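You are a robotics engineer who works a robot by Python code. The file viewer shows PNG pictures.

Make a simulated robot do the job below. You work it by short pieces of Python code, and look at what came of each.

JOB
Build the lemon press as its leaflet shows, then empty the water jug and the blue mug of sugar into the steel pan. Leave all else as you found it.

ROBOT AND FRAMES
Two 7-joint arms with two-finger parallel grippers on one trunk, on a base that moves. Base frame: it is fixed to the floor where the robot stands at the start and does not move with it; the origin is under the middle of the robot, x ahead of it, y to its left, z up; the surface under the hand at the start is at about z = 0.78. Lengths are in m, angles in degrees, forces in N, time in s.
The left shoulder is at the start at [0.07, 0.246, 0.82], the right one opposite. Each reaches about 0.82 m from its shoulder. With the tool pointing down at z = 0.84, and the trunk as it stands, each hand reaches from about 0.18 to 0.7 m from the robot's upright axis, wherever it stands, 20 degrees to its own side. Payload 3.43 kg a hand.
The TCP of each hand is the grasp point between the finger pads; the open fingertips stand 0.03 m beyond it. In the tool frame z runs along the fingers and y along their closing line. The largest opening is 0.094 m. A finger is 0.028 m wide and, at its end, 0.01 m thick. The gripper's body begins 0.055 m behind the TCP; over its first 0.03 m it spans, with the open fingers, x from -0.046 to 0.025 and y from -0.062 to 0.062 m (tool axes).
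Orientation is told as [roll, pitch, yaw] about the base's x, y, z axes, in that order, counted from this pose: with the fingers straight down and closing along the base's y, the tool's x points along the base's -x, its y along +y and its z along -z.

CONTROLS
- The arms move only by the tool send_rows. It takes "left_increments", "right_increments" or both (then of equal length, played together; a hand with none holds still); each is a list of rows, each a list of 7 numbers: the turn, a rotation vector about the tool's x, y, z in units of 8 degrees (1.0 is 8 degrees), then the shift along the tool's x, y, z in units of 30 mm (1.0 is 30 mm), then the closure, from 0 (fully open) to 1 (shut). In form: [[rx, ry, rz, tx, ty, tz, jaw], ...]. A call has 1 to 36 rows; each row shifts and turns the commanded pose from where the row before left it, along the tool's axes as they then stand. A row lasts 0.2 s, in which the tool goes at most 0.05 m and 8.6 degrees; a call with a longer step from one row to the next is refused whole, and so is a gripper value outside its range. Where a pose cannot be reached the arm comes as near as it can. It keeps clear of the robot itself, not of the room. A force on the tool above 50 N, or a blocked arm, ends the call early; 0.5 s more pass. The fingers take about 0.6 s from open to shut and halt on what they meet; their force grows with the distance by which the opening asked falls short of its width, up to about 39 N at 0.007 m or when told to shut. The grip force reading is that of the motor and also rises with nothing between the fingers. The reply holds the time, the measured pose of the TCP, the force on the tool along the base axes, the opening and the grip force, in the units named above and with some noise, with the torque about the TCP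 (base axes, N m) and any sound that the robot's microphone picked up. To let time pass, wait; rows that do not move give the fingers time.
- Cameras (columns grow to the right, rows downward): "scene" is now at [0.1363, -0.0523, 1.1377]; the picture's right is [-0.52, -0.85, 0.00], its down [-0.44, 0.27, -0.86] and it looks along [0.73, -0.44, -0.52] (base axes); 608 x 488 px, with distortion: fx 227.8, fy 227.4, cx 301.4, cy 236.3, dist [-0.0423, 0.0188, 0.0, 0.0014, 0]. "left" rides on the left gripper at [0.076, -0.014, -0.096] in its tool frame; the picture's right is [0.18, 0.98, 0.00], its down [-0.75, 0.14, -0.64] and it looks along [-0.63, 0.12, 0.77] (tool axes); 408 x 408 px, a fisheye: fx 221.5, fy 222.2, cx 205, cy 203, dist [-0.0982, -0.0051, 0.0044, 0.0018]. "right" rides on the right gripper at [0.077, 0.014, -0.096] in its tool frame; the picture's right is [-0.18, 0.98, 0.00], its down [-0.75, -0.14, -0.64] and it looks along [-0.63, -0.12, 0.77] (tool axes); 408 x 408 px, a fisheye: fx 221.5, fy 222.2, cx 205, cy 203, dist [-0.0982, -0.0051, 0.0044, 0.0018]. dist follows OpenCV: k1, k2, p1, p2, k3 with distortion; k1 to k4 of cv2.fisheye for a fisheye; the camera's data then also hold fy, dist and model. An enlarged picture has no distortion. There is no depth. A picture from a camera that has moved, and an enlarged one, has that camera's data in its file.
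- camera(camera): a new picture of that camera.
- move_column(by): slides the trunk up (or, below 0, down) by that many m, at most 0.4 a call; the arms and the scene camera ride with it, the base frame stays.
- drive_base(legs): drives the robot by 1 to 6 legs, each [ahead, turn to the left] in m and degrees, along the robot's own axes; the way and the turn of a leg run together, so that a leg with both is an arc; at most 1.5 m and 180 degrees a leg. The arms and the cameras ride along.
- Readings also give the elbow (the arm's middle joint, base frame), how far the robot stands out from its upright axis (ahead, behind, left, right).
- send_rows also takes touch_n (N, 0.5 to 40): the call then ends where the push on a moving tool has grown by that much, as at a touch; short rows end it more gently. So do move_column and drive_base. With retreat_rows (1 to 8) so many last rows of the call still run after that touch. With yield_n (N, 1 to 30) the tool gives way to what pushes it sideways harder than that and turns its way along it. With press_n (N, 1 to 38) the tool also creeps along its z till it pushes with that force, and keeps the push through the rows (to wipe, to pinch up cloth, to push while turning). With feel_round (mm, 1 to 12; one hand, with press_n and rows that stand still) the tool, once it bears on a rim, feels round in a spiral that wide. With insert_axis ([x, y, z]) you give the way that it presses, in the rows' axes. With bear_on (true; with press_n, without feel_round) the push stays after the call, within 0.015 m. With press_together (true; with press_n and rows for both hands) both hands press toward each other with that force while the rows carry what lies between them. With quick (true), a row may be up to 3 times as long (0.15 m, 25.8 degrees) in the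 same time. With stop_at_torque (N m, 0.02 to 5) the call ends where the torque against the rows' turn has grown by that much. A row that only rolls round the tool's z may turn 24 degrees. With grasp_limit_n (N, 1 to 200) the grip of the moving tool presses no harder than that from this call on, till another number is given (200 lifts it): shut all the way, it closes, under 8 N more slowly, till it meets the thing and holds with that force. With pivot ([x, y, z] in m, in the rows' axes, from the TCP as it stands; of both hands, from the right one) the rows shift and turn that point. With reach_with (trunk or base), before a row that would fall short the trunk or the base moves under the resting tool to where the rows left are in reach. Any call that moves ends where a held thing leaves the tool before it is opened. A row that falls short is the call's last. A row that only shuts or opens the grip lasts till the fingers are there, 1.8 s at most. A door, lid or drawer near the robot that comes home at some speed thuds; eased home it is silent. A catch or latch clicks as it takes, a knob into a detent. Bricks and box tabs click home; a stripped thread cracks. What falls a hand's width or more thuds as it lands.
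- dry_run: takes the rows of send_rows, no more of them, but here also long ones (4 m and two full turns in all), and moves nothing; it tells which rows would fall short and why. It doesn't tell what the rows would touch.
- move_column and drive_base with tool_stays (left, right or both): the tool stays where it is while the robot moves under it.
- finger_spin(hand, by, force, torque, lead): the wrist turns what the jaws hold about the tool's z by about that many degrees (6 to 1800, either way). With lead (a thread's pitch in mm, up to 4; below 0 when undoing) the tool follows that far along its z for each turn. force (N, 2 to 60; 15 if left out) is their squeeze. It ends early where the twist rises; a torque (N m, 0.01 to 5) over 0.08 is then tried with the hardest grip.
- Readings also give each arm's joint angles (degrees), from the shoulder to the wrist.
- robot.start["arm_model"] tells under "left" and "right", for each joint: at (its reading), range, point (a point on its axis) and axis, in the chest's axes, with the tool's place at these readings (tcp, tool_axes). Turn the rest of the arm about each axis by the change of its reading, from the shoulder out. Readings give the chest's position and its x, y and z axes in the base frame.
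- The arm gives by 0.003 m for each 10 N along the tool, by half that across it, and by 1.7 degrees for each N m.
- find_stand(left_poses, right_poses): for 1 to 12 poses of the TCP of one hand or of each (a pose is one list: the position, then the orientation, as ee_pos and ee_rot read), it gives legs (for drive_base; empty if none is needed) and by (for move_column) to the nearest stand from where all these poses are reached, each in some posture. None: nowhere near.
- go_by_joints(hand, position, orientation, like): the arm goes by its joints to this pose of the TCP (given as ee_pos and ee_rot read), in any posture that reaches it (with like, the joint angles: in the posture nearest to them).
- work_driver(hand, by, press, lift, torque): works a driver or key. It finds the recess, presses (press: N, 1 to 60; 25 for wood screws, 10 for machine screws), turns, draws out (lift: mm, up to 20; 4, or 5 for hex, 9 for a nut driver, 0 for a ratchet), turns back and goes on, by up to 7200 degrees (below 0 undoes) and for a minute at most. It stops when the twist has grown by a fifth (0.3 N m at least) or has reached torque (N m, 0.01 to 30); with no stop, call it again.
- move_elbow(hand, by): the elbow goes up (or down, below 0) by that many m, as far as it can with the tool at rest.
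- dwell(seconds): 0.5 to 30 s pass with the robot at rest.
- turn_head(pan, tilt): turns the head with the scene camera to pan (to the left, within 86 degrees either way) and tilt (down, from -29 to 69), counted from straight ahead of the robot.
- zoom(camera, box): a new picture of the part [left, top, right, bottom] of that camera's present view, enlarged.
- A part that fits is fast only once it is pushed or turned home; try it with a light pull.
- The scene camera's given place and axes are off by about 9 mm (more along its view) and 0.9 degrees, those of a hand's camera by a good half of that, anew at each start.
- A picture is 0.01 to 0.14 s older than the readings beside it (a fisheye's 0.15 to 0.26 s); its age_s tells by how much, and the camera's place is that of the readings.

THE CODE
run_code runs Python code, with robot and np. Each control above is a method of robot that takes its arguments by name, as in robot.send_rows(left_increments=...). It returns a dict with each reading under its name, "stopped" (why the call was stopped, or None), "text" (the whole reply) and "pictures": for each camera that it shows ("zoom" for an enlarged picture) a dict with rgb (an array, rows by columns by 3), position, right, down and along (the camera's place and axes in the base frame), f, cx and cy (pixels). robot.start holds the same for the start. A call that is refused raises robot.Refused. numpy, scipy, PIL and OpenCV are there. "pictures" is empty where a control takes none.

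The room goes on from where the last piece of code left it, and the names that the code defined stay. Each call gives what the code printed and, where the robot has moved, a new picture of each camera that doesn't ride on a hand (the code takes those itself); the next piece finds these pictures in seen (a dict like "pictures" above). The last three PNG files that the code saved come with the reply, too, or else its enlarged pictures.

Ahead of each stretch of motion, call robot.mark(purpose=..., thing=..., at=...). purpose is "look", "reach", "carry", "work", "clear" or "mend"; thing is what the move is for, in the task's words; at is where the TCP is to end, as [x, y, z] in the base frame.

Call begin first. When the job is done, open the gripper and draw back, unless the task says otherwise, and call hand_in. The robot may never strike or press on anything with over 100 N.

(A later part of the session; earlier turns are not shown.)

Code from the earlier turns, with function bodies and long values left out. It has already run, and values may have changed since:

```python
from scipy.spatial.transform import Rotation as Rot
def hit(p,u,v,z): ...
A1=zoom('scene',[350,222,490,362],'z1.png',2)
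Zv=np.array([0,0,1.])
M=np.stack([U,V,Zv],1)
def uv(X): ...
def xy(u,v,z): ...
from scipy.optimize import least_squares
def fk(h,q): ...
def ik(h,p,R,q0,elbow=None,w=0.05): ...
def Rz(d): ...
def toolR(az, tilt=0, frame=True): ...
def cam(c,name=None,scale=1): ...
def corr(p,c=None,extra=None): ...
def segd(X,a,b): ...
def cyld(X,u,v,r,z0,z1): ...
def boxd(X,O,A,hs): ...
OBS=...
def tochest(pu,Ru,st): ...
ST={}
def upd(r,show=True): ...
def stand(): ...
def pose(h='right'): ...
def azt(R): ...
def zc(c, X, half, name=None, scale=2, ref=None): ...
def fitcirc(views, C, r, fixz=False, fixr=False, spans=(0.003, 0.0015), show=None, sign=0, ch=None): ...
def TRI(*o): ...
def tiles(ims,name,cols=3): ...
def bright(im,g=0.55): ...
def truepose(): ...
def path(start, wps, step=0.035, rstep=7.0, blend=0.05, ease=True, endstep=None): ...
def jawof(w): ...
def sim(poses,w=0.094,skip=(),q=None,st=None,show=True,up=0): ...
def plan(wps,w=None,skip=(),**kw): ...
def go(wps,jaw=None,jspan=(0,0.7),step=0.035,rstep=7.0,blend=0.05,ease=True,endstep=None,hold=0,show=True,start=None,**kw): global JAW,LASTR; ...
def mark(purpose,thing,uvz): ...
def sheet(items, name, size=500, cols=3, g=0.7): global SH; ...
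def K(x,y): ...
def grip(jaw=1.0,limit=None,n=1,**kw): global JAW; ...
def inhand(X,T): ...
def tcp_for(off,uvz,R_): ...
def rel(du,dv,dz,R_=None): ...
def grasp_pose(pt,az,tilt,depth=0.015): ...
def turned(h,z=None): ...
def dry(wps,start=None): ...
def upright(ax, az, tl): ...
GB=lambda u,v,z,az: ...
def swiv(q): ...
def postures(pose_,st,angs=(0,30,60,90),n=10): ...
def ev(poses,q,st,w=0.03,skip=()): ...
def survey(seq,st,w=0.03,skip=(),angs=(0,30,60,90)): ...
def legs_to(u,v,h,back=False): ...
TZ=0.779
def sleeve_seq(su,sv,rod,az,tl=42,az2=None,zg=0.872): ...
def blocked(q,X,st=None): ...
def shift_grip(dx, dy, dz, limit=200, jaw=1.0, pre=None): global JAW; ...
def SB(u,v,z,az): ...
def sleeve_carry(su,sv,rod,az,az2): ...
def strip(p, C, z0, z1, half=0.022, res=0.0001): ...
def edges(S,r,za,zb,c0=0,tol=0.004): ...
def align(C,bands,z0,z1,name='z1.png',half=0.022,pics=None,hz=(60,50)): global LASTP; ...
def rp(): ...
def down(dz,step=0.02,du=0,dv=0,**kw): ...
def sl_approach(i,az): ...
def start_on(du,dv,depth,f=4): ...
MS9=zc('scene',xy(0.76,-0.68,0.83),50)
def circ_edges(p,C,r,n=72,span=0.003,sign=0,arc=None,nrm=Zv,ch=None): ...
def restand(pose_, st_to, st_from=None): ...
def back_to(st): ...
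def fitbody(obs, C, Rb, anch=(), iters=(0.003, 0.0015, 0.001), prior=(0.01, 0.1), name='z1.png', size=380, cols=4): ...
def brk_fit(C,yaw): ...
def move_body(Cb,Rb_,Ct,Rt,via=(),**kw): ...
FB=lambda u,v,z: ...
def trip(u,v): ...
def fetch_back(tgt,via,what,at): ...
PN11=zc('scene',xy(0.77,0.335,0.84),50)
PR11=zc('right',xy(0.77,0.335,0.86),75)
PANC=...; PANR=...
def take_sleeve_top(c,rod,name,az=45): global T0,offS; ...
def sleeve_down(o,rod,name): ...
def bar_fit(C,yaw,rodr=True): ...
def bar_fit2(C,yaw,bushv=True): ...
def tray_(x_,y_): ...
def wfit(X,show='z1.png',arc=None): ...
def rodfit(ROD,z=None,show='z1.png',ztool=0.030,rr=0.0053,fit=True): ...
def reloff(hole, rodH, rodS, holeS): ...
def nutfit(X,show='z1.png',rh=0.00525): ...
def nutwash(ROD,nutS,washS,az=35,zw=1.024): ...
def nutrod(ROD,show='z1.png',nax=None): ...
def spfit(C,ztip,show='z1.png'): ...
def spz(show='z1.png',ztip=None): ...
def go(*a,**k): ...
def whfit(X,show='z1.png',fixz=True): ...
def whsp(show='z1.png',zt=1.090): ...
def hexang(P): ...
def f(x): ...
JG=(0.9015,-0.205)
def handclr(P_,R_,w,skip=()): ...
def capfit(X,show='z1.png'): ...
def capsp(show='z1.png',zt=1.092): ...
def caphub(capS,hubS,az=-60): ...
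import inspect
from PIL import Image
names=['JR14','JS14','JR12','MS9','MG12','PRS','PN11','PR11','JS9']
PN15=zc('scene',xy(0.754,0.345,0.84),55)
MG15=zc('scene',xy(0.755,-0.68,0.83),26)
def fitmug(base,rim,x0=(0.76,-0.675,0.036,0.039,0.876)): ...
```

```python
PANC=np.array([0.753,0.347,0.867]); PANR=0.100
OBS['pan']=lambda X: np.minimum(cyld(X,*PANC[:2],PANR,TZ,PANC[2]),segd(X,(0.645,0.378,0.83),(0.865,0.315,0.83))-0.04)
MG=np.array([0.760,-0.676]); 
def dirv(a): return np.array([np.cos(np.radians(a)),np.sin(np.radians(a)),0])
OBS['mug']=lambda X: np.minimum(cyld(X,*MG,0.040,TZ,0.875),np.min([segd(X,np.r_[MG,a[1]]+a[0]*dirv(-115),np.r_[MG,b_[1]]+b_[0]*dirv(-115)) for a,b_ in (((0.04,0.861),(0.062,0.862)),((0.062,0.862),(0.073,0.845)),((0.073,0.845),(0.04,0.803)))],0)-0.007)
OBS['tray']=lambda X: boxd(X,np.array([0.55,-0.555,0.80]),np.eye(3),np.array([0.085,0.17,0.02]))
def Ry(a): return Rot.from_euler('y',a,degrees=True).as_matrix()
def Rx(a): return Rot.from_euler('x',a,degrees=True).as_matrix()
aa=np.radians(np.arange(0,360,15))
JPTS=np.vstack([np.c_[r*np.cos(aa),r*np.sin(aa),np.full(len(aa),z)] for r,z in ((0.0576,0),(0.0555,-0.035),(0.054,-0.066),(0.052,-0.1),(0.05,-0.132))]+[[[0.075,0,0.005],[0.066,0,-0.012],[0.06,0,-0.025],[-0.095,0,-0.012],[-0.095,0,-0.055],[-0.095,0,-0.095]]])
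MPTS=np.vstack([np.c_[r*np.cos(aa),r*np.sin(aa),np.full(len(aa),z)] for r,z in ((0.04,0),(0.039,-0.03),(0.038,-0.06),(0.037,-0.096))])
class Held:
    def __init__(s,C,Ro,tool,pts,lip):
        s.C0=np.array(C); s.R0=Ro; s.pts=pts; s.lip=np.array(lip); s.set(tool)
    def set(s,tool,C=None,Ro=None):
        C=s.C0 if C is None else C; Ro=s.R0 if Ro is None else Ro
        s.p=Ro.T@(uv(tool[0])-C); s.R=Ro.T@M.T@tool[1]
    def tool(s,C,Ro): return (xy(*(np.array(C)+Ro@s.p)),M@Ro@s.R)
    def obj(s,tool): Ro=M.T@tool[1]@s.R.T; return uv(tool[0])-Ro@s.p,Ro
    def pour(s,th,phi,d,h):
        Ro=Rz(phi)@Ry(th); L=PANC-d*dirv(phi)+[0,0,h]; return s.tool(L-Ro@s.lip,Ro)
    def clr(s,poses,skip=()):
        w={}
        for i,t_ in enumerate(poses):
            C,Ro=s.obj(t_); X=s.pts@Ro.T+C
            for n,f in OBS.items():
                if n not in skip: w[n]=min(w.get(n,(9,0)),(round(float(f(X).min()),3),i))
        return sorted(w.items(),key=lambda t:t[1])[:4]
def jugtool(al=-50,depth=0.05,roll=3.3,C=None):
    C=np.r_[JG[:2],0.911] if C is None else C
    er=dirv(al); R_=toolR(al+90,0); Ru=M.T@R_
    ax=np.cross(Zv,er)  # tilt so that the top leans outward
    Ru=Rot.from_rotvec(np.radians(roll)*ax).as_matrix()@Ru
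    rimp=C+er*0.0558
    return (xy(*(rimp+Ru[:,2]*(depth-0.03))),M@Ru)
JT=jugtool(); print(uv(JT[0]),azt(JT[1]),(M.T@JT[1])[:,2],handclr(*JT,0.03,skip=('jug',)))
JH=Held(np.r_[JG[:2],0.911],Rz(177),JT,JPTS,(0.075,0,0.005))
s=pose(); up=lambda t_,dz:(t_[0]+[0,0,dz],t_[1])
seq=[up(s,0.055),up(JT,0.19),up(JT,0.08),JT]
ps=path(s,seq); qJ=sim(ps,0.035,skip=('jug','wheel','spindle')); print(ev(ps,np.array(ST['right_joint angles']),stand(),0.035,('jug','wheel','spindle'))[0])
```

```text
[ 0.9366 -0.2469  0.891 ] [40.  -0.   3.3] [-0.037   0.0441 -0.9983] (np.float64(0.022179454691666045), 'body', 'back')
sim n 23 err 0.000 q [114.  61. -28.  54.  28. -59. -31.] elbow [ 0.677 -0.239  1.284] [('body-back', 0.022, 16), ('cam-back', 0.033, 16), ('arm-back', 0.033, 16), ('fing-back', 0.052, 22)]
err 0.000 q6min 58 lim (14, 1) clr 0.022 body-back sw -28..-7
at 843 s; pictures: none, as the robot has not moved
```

```python
def hmin(H,th,phi,d,w,c=0.018):
    for h in np.arange(0.0,0.25,0.003):
        t_=H.pour(th,phi,d,h); C,Ro=H.obj(t_)
        if OBS['pan'](H.pts@Ro.T+C).min()>=c and handclr(*t_,w,skip=[n for n in OBS if n not in('pan','table')])[0]>=c: return h
for phi in (90,135): print(phi,[(th,round(hmin(JH,th,phi,0.025,0.005),3)) for th in range(0,125,10)])
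hJ=lambda th: float(np.interp(th,[0,20,40,55,65,75,90,115],[0.165,0.142,0.10,0.066,0.046,0.036,0.032,0.034]))
for phi in (90,115,140):
    PP=[JH.pour(th,phi,0.025,hJ(th)) for th in range(0,116,5)]
    print('phi',phi,JH.clr(PP,('jug',)),uv(PP[0][0]).round(3),uv(PP[-1][0]).round(3))
    for st in [(0.125,v,h,1.254) for h in (66,90) for v in (0.15,0.3,0.45)]:
        p0=restand(PP[0],st); 
        q=qJ
        for t_ in path(JT,[up(JT,0.12),p0]): q,e=ik('right',*tochest(uv(t_[0]),M.T@t_[1],stand()),q)
        s_,q2=ev(PP,q,st,0.005,('jug',)); print('  ',st[1:3],q.round(),s_,q2.round())
```

```text
90 [(0, np.float64(0.156)), (10, np.float64(0.15)), (20, np.float64(0.141)), (30, np.float64(0.117)), (40, np.float64(0.081)), (50, np.float64(0.048)), (60, np.float64(0.036)), (70, np.float64(0.024)), (80, np.float64(0.018)), (90, np.float64(0.018)), (100, np.float64(0.021)), (110, np.float64(0.036)), (120, np.float64(0.054))]
135 [(0, np.float64(0.159)), (10, np.float64(0.15)), (20, np.float64(0.141)), (30, np.float64(0.117)), (40, np.float64(0.081)), (50, np.float64(0.054)), (60, np.float64(0.036)), (70, np.float64(0.024)), (80, np.float64(0.021)), (90, np.float64(0.021)), (100, np.float64(0.021)), (110, np.float64(0.036)), (120, np.float64(0.054))]
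phi 90 [('pan', (0.019, 5)), ('table', (0.096, 10)), ('leaflet', (0.097, 18)), ('leafstand', (0.122, 11))] [0.713 0.21  1.007] [0.713 0.347 1.013]
   (0.15, 66) [144.  10. -50. 125.  58. -35.  31.] err 1.461 q6min 34 lim (0, 1) clr 0.031 cam-pan sw -101..-21 [ 170.  -23.  147.    2.  164. -164.  172.]
   (0.3, 66) [154.  24. -73. 126.  55. -34.   7.] err 0.000 q6min 32 lim (1, 2) clr 0.010 cam-pan sw -85..-18 [  65.  -18.  -69.   78.   37. -117.  117.]
   (0.45, 66) [162.  39. -97. 114.  55. -43.  -9.] err 0.000 q6min 20 lim (6, 2) clr 0.010 cam-pan sw -110..-22 [ 50. -17. -76.  95.  37. -88. 100.]
   (0.15, 90) [157.  30. -89. 126.  62. -37.  11.] err 0.000 q6min 36 lim (13, 1) clr 0.010 cam-pan sw -84..-22 [  66.    6.  -61.   69.   44. -129.  122.]
   (0.3, 90) [ 170.   43. -117.  117.   65.  -45.   -9.] err 0.000 q6min 26 lim (0, 1) clr 0.010 cam-pan sw -104..-27 [ 55.   2. -62.  90.  38. -96. 103.]
   (0.45, 90) [ 170.   73. -146.   96.  100.  -80.  -17.] err 0.000 q6min 12 lim (0, 1) clr 0.010 cam-pan sw -129..-55 [ 38.   5. -58.  97.  44. -73.  91.]
phi 115 [('pan', (0.019, 5)), ('table', (0.096, 10)), ('leaflet', (0.142, 0)), ('back', (0.146, 10))] [0.775 0.206 1.007] [0.717 0.33  1.013]
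   (0.15, 66) [142.  19. -51. 111.  49. -41.  15.] err 0.001 q6min 38 lim (0, 2) clr 0.004 cam-pan sw -64..-18 [  76.  -21.  -53.   68.   14. -121.  132.]
   (0.3, 66) [152.  31. -71. 111.  47. -41.  -5.] err 0.009 q6min 17 lim (0, 2) clr 0.004 cam-pan sw -83..-17 [ 77. -23. -49.  96.  -1. -90. 132.]
   (0.45, 66) [162.  45. -93.  99.  49. -50. -19.] err 0.000 q6min 2 lim (8, 1) clr 0.004 cam-pan sw -63..-20 [ 82.  -1. -36. 109. 102.  81. -68.]
   (0.15, 90) [158.  38. -90. 111.  55. -44.  -3.] err 0.000 q6min 26 lim (8, 2) clr 0.004 cam-pan sw -106..-22 [ 52. -14. -76.  89.  36. -92. 102.]
   (0.3, 90) [ 170.   50. -116.  102.   63.  -54.  -21.] err 0.000 q6min 0 lim (0, 1) clr 0.004 cam-pan sw -134..-29 [ 33. -18. -78. 105.  49. -72.  90.]
   (0.45, 90) [ 164.   83. -147.   80.  109.  -92.  -26.] err 0.000 q6min 1 lim (0, 3) clr 0.004 cam-pan sw -124..-51 [ 45.   3. -46. 109. 158.  44. -80.]
phi 140 [('pan', (0.019, 5)), ('back', (0.092, 10)), ('table', (0.096, 10)), ('leaflet', (0.185, 0))] [0.832 0.228 1.007] [0.727 0.316 1.013]
   (0.15, 66) [138.  27. -47.  94.  41. -49.   4.] err 0.019 q6min 19 lim (0, 2) clr 0.010 cam-pan sw -66..-15 [  87.  -23.  -35.   89.  -24. -101.  148.]
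   (0.3, 66) [150.  37. -65.  97.  39. -49. -15.] err 0.000 q6min 2 lim (0, 2) clr 0.010 cam-pan sw -65..-14 [ 81. -23. -39. 110. 100.  80. -65.]
   (0.45, 66) [160.  50. -86.  86.  42. -57. -29.] err 0.000 q6min 4 lim (0, 1) clr 0.010 cam-pan sw -19..-2 [ 99.  46. -17. 117.   1. 151. -82.]
   (0.15, 90) [158.  45. -87.  95.  48. -52. -13.] err 0.044 q6min 0 lim (0, 2) clr 0.014 cam-pan sw -146..-20 [  17.  -23. -107.  104.   58.  -72.   85.]
   (0.3, 90) [ 170.   55. -113.   88.   58.  -60.  -31.] err 0.025 q6min 3 lim (0, 1) clr 0.010 cam-pan sw -28..-15 [102.  56. -23. 115.  24. 136. -72.]
   (0.45, 90) [ 163.   86. -147.   66.  110.  -96.  -38.] err 0.381 q6min 36 lim (0, 1) clr 0.067 fing-pan sw -74..-35 [ 170.   49. -144.  144.  164. -126. -172.]
at 843 s; pictures: none, as the robot has not moved
```

```python
mark('clear','black cap',(0.753,-0.446,1.165))
grip(jawof(0.036))
s=pose(); HV=up(JT,0.075)
mark('reach','water jug',uv(HV[0]))
wps=[up(s,0.06),(xy(0.86,-0.33,1.165),toolR(-5,0)),up(JT,0.17),HV]
plan(wps,w=0.036,skip=('jug',))
ps=path(s,wps); print(min(handclr(*t_,0.036,skip=('jug',)) for t_ in ps[3:]))
```

```text
t 844.0 uvz [ 0.7545 -0.4466  1.1149] az,tilt,roll [-59.9   0.3   0.1] F [-0.9  0.6  0.5] T [-0.02  0.   -0.02] w 0.0357 g 0.0
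   q [155.0, 26.8, -97.6, 107.8, 52.8, -63.6, 22.8] elbow [ 0.572 -0.225  1.476] stand [ 0.134 -0.215 65.976  1.254]
   > right joints allow a turn about the tool's z of: [150.0, -200.0]
   > stops so far: 1, the hardest at 60 N
sim n 21 err 0.000 q [132.  54. -45.  63.  31. -63. -30.] elbow [ 0.665 -0.233  1.341] [('fing-wheel', 0.006, 0), ('fing-spindle', 0.014, 0), ('body-back', 0.022, 17), ('cam-back', 0.033, 17)]
dry: every row is in reach
(np.float64(0.022179454691666045), 'body', 'back')
at 844 s; pictures: scene
```

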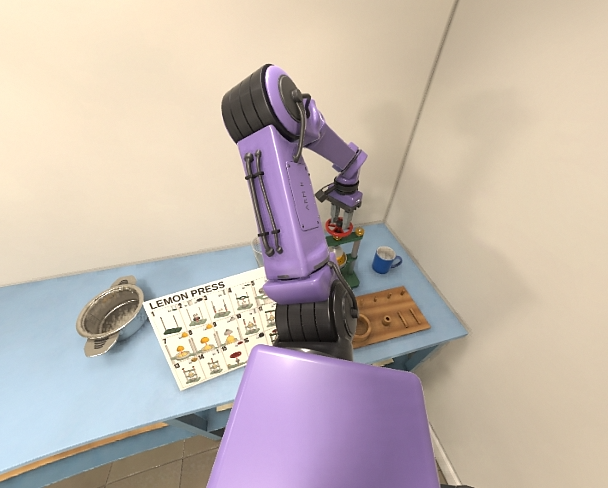

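```python
r=go(wps)
def jugview(name='z1.png'):
    global JR15,JS15,JF15
    JF15=cam('right'); JR15=zc('right',xy(0.91,-0.215,0.911),125,ref=JF15); JS15=zc('scene',xy(0.91,-0.21,0.9),36)
    cs=[(*JG[:2],0.911,0.0576)]; mk=[(0.827,-0.199,0.916),(0.99,-0.211,0.896)]
    sheet([(JR15,(0.905,-0.21,0.911),0.09,cs,mk),(JS15,(0.91,-0.21,0.9),0.11,cs,mk)],name,size=850,cols=2,g=0.7)
    Image.fromarray(bright(JF15['rgb'],0.7)).resize((816,816)).save('z2.png')
jugview()
```

```text
t 848.8 uvz [ 0.9354 -0.2431  0.9669] az,tilt,roll [40.   0.   3.6] F [1.  0.4 0.9] T [ 0.02 -0.02  0.  ] w 0.0357 g 0.0
   q [129.9, 51.9, -46.2, 63.1, 35.4, -63.7, -32.2] elbow [ 0.663 -0.223  1.344] stand [ 0.134 -0.215 65.976  1.254]
   > right joints allow a turn about the tool's z of: [210.0, -170.0]
   > stops so far: 1, the hardest at 60 N
   true [ 0.9353 -0.2457  0.9681] [40.03 -0.01  3.58] miss mm [-1.3  1.1  2. ]
at 849 s; pictures: scene, z1.png, z2.png
```

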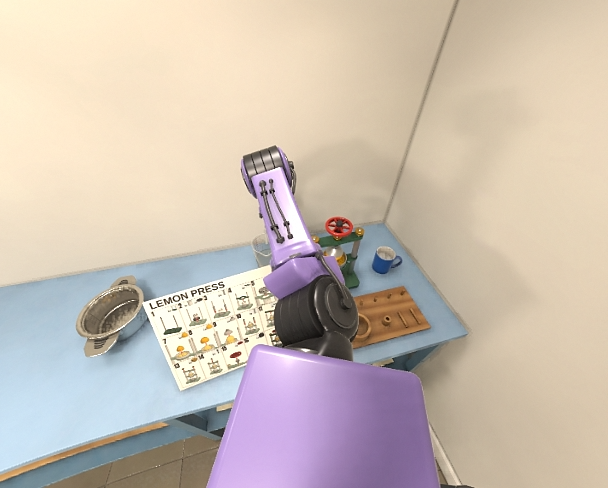

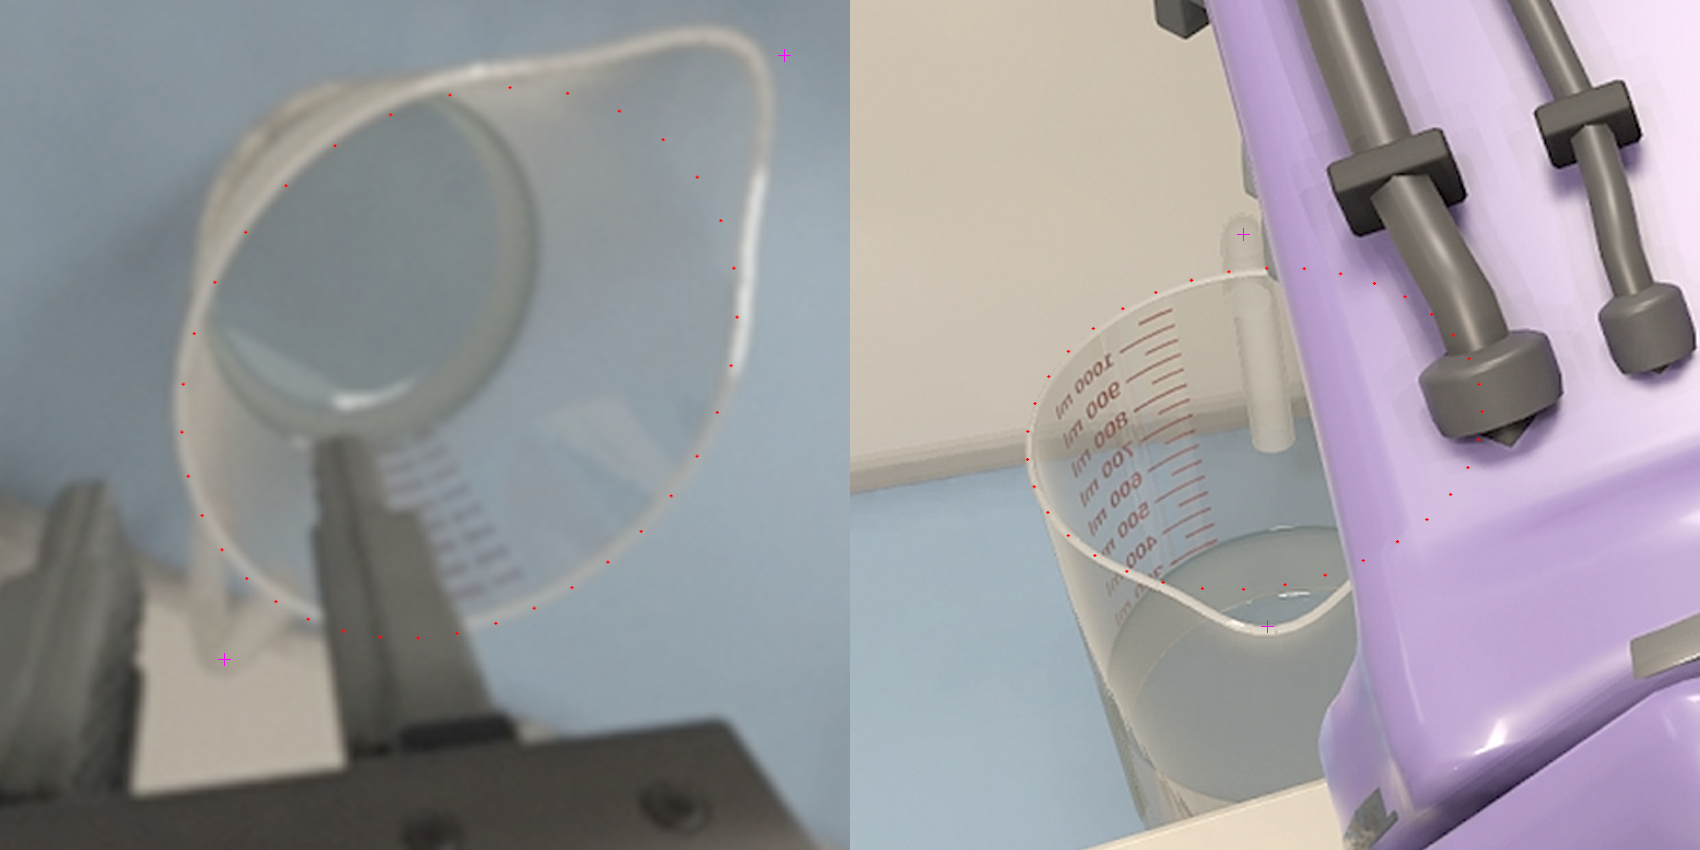

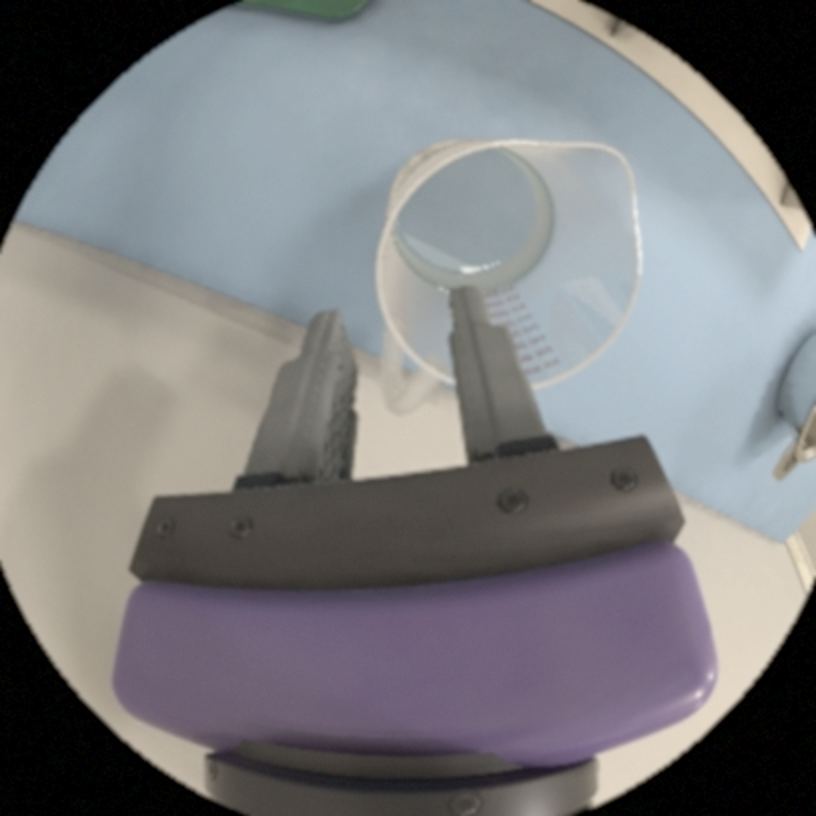

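```python
rimR=[(440,80),(380,110),(300,166),(240,237),(200,310),(179,400),(187,480),(222,548),(285,600),(480,625),(560,596),(630,545),(690,467),(730,390)]
rimS=[(1255,272),(1190,282),(1120,312),(1065,360),(1035,415),(1030,470),(1050,517),(1085,550)]
cl=[K(*a) for a in rimR+rimS]
def f(x):
    B=np.array([uv(hit(corr(p),a,b,x[2])) for p,a,b in cl]); return np.hypot(B[:,0]-x[0],B[:,1]-x[1])-x[3]
s_=least_squares(f,[0.9015,-0.205,0.911,0.057],x_scale=0.001); print(s_.x.round(4),(s_.fun*1e3).round(1))
JX=s_.x
tip=TRI(K(752,55),K(1268,633)); print(tip, np.degrees(np.arctan2(tip[0][1]-JX[1],tip[0][0]-JX[0])), np.hypot(*(tip[0][:2]-JX[:2])))
sp=np.array([uv(hit(corr(p),a,b,JX[2])) for p,a,b in [K(*a) for a in [(540,67),(620,50),(690,34),(730,38),(752,55),(765,90),(762,160),(748,260)]]])-np.r_[JX[:2],0]
print(np.degrees(np.arctan2(sp[:,1],sp[:,0])).round(1)%360,np.hypot(sp[:,0],sp[:,1]).round(4))
```

```text
[ 0.8999 -0.2055  0.9116  0.0578] [ 0.6 -0.3 -0.4 -0.6 -0.1  0.5  0.9  0.5 -0.6 -0.   1.   0.7 -0.6  0.2 -0.8  0.   0.1 -0.4 -0.6 -0.   0.1 -0.1]
(array([ 0.8285, -0.1999,  0.9109]), array([0.001, 0.001])) 175.50031324142245 0.07161782644069471
[206.1 194.5 186.  180.7 176.6 171.6 163.5 149. ] [0.0588 0.063  0.0686 0.0711 0.0716 0.0703 0.0653 0.0589]
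at 849 s; pictures: none, as the robot has not moved
```

```python
JC0=np.array([0.9000,-0.2055,0.9115])
JT=jugtool(C=JC0); JT=(JT[0]+xy(*(0.0008*dirv(-50))),JT[1])
mark('reach','water jug',uv(JT[0]))
r=go([JT],step=0.025,hold=2)
F0=np.array(ST['right_force']); print(F0)
jugview()
```

```text
t 850.7 uvz [ 0.9336 -0.247   0.8901] az,tilt,roll [40.   0.1  3.6] F [0.1 0.4 0.2] T [-0.    0.01 -0.03] w 0.0357 g 0.0
   q [113.1, 59.0, -30.8, 55.1, 33.2, -58.8, -33.4] elbow [ 0.676 -0.234  1.284] stand [ 0.134 -0.215 65.976  1.254]
   > right joints allow a turn about the tool's z of: [210.0, -180.0]
   > stops so far: 1, the hardest at 60 N
   true [ 0.9343 -0.2488  0.8911] [40.03  0.06  3.55] miss mm [-1.3 -0.8 -0.5]
[0.2 0.3 0.2]
at 851 s; pictures: scene, z1.png, z2.png
```

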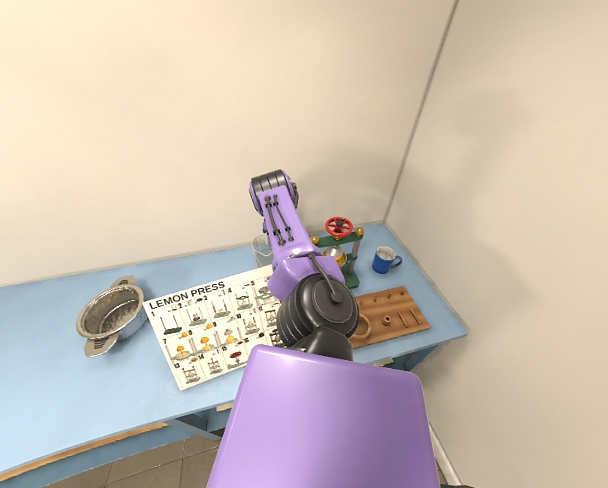

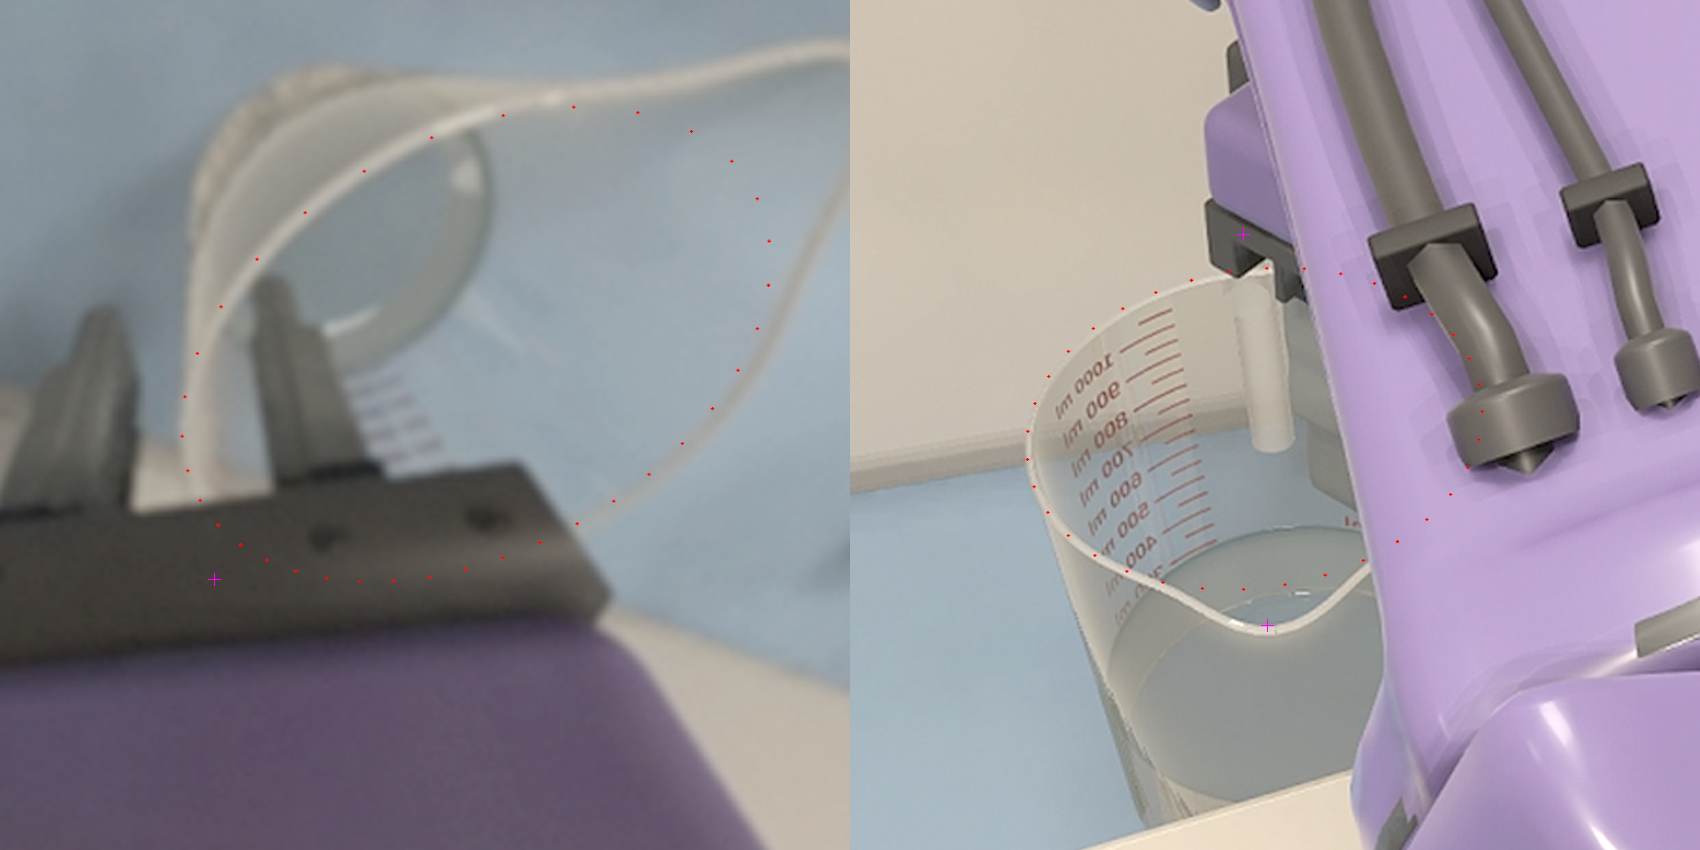

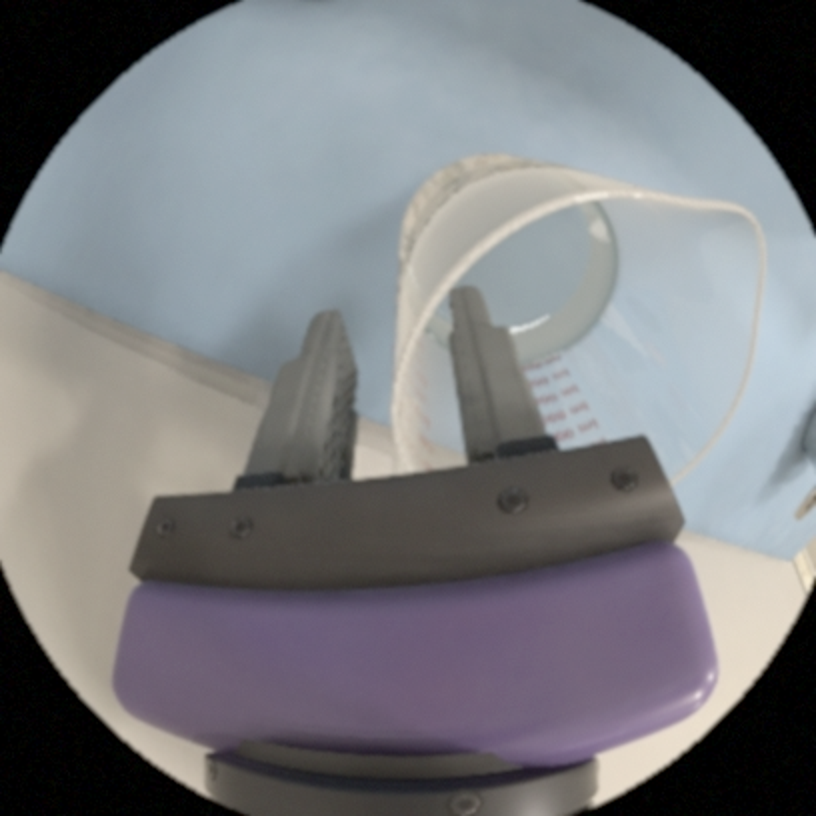

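```python
r=robot.send_rows(right_increments=[[0,0,0,0,0,0,j] for j in (0.75,0.86,0.94,1.0,1.0)],grasp_limit_n=200); JAW=1.0; upd(r)
JG0=truepose()[:2]; print(uv(JG0[0]).round(4),azt(JG0[1]).round(2))
JFa=cam('right'); JSa=zc('scene',xy(0.91,-0.21,0.9),36)
if 0.001<ST['right_width']<0.008:
    mark('carry','water jug',uv(JG0[0])+[-0.008,0,0.04])
    r=go([(JG0[0]+xy(-0.008,0,0.04),JG0[1])],step=0.012,hold=3,start=JG0)
JFb=cam('right'); JSb=zc('scene',xy(0.91,-0.21,0.9),36)
tiles([np.array(Image.fromarray(bright(p['rgb'],0.7)).resize((816,816))) for p in (JFa,JFb)],'z2.png',2)
tiles([p['rgb'] for p in (JS15,JSa,JSb)],'z1.png',3)
```

```text
t 856.8 uvz [ 0.9339 -0.2467  0.8899] az,tilt,roll [40.  -0.   3.8] F [0.2 1.1 0.9] T [0.02 0.03 0.01] w 0.0074 g 10.4
   q [112.9, 59.1, -30.5, 54.8, 33.2, -59.0, -33.3] elbow [ 0.678 -0.231  1.28 ] stand [ 0.134 -0.215 65.976  1.254]
   > right joints allow a turn about the tool's z of: [210.0, -180.0]
   > stops so far: 1, the hardest at 60 N
[ 0.9346 -0.2484  0.8908] [39.97  0.03  3.64]
t 859.2 uvz [ 0.9272 -0.2477  0.932 ] az,tilt,roll [40.1 -0.1  3.1] F [ 1.  -0.6 -4.4] T [-0.13 -0.1   0.01] w 0.0074 g 10.5
   q [125.8, 54.3, -41.9, 63.8, 33.1, -58.3, -34.1] elbow [ 0.667 -0.228  1.328] stand [ 0.135 -0.214 65.976  1.254]
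   > right joints allow a turn about the tool's z of: [220.0, -170.0]
   > stops so far: 1, the hardest at 60 N
   true [ 0.9274 -0.2484  0.9294] [40.   -0.02  3.09] miss mm [ 0.8  0.1 -1.4]
at 859 s; pictures: scene, z2.png, z1.png
```

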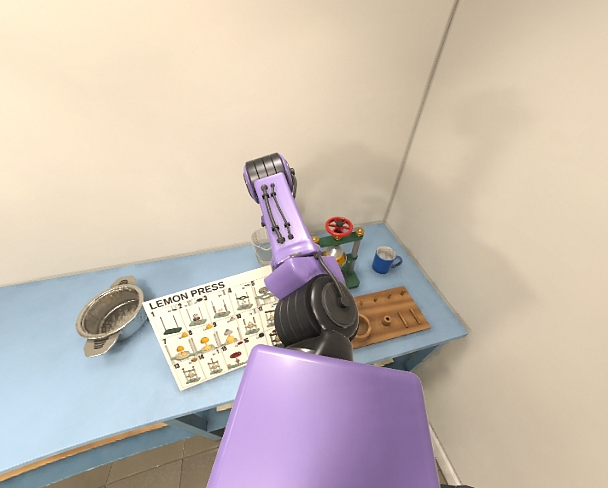

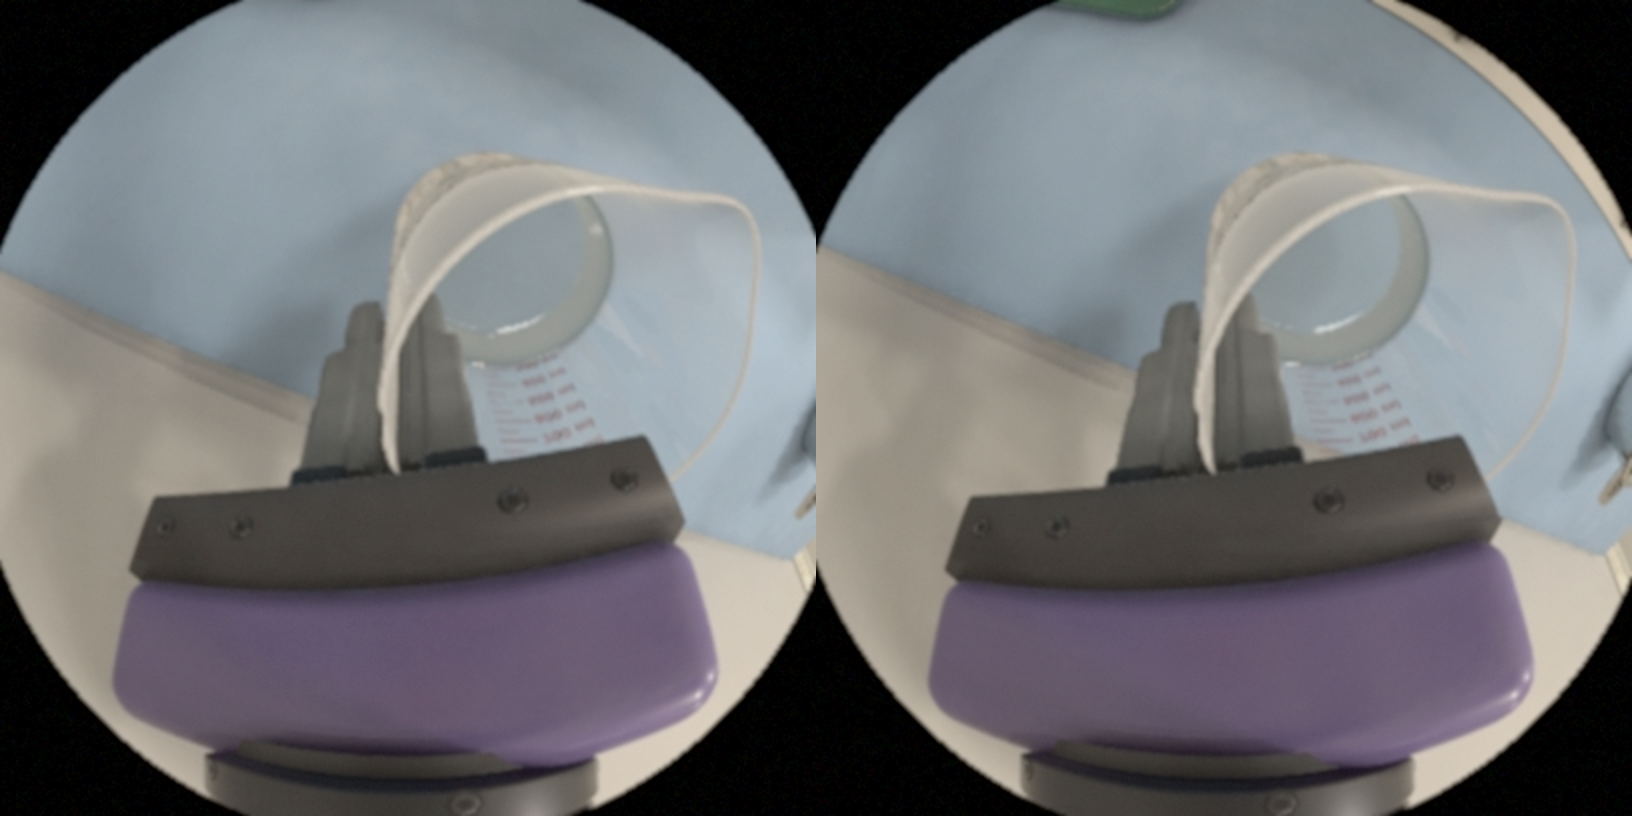

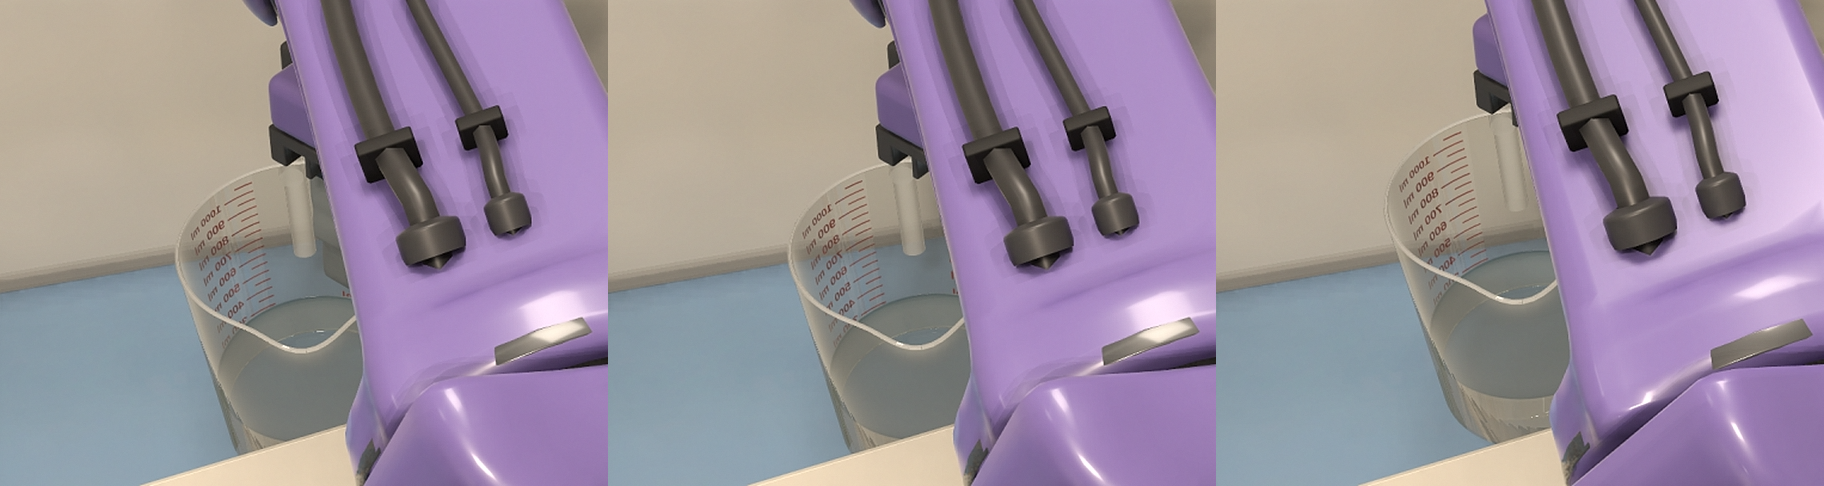

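```python
print(LASTR['text'])
print(robot.dry_run(right_increments=[[0,0,0,0,0,0,1.0]])['text'])
```

```text
clock: 859.2
left_ee_pos: [0.1661, 0.3822, 1.4017]
left_ee_rot: [-0.1, 0.1, 45.0]
left_force: [-0.2, 0.0, -0.1]
left_mean force: [-0.06, -0.29, -0.35]
left_wrist_torque: [0.03, -0.01, -0.01]
left_width: 0.0942
left_grip_force: 0.0
left_joint angles: [152.5, 28.4, 29.1, 55.3, 91.3, 135.2, 134.3]
left_elbow: [-0.064, 0.1671, 1.4729]
right_ee_pos: [0.7769, -0.5635, 0.932]
right_ee_rot: [3.1, 0.1, 19.1]
right_force: [0.7, -0.9, -4.4]
right_mean force: [-0.13, 0.07, -3.57]
right_wrist_torque: [-0.16, -0.05, 0.01]
right_width: 0.0074
right_grip_force: 10.5
right_joint angles: [125.8, 54.3, -41.9, 63.8, 33.1, -58.3, -34.1]
right_elbow: [0.5411, -0.4517, 1.3276]
right joints allow a turn about the tool's z of: [220.0, -170.0]
trunk travel left (down, up): [-0.834, 0.006]
robot x, y, heading: [0.0487, -0.2461, 44.9]
stands out: [0.589, 0.272, 0.445, 0.805]
chest position: [0.0492, -0.2478, 1.2538]
chest axes: [[0.7074, 0.7068, -0.0004], [-0.7068, 0.7074, 0.0007], [0.0008, -0.0003, 1.0]]
head pan, tilt: [-80.0, 44.0]
stops so far: 1, the hardest at 60 N
every row is in reach
at 859 s; pictures: scene
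```

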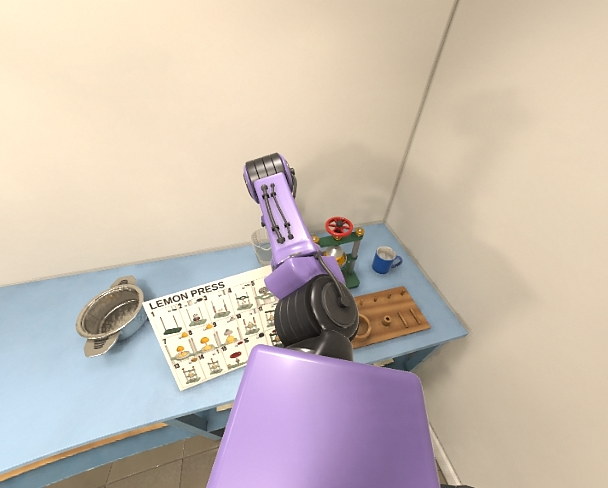

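```python
mark('mend','water jug',uv(JG0[0]))
r=go([(JG0[0]+[0,0,0.0003],JG0[1])],step=0.012,endstep=0.002,hold=2)
print(ST['right_mean force'])
r=grip(1.0,38)
```

```text
t 860.9 uvz [ 0.9332 -0.2478  0.892 ] az,tilt,roll [40.1 -0.1  3.9] F [-0.   0.9 -3.7] T [-0.16 -0.14  0.03] w 0.0074 g 10.5
   q [114.6, 59.2, -31.3, 55.8, 32.2, -58.7, -33.2] elbow [ 0.677 -0.233  1.288] stand [ 0.135 -0.214 65.976  1.254]
   > right joints allow a turn about the tool's z of: [210.0, -170.0]
   > stops so far: 1, the hardest at 60 N
   true [ 0.9335 -0.2502  0.8919] [40.03 -0.1   3.89] miss mm [-1.1 -1.8  0.8]
[0.35, -0.04, -4.0]
t 861.2 uvz [ 0.9332 -0.2478  0.892 ] az,tilt,roll [40.1  0.   3.9] F [ 0.2 -0.2 -2.7] T [-0.17 -0.14  0.02] w 0.0074 g 10.7
   q [114.6, 59.2, -31.3, 55.8, 32.2, -58.7, -33.2] elbow [ 0.677 -0.233  1.288] stand [ 0.135 -0.214 65.976  1.254]
   > right joints allow a turn about the tool's z of: [210.0, -170.0]
   > stops so far: 1, the hardest at 60 N
at 861 s; pictures: scene
```

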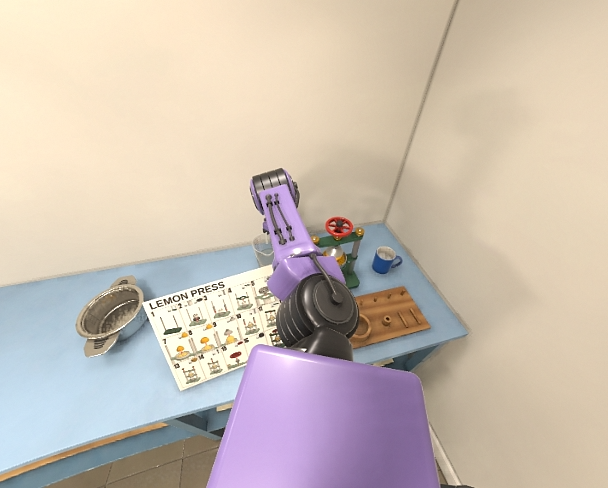

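```python
s=pose(); r=go([(s[0]+xy(0.0005,0.001,-0.0018),s[1])],step=0.002,start=s,hold=2); print(ST['right_mean force'])
r=grip(jawof(0.018),200)
r=grip(1.0)
JFc=cam('right'); tiles([np.array(Image.fromarray(bright(p['rgb'],0.7)).resize((816,816))) for p in (JFa,JFc)],'z2.png',2)
```

```text
t 862.3 uvz [ 0.9334 -0.2461  0.8903] az,tilt,roll [40.1  0.   3.9] F [ 0.4 -0.3 -3.5] T [-0.14 -0.12 -0.01] w 0.0074 g 10.9
   q [114.3, 59.2, -31.0, 55.7, 32.2, -58.7, -33.1] elbow [ 0.675 -0.235  1.284] stand [ 0.135 -0.214 65.976  1.254]
   > right joints allow a turn about the tool's z of: [210.0, -170.0]
   > stops so far: 1, the hardest at 60 N
   true [ 0.9335 -0.2482  0.8899] [39.97 -0.07  4.  ] miss mm [-0.2 -1.3 -0.3]
[-0.16, 0.23, -3.77]
t 863.2 uvz [ 0.9333 -0.2456  0.89  ] az,tilt,roll [40.1  0.   3.9] F [ 0.1  0.5 -0.2] T [-0.01 -0.03 -0.02] w 0.0175 g 0.1
   q [113.9, 59.2, -30.7, 55.5, 32.2, -58.8, -33.0] elbow [ 0.675 -0.235  1.284] stand [ 0.134 -0.214 65.976  1.254]
   > right joints allow a turn about the tool's z of: [210.0, -170.0]
   > stops so far: 1, the hardest at 60 N
t 863.7 uvz [ 0.9335 -0.2459  0.8899] az,tilt,roll [40.1 -0.1  3.9] F [-0.4  0.   0.1] T [-0.06 -0.04  0.03] w 0.0067 g 38.8
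   q [113.9, 59.2, -30.7, 55.5, 32.2, -58.8, -33.0] elbow [ 0.675 -0.232  1.286] stand [ 0.134 -0.214 65.976  1.254]
   > right joints allow a turn about the tool's z of: [210.0, -170.0]
   > stops so far: 1, the hardest at 60 N
at 864 s; pictures: scene, z2.png
```

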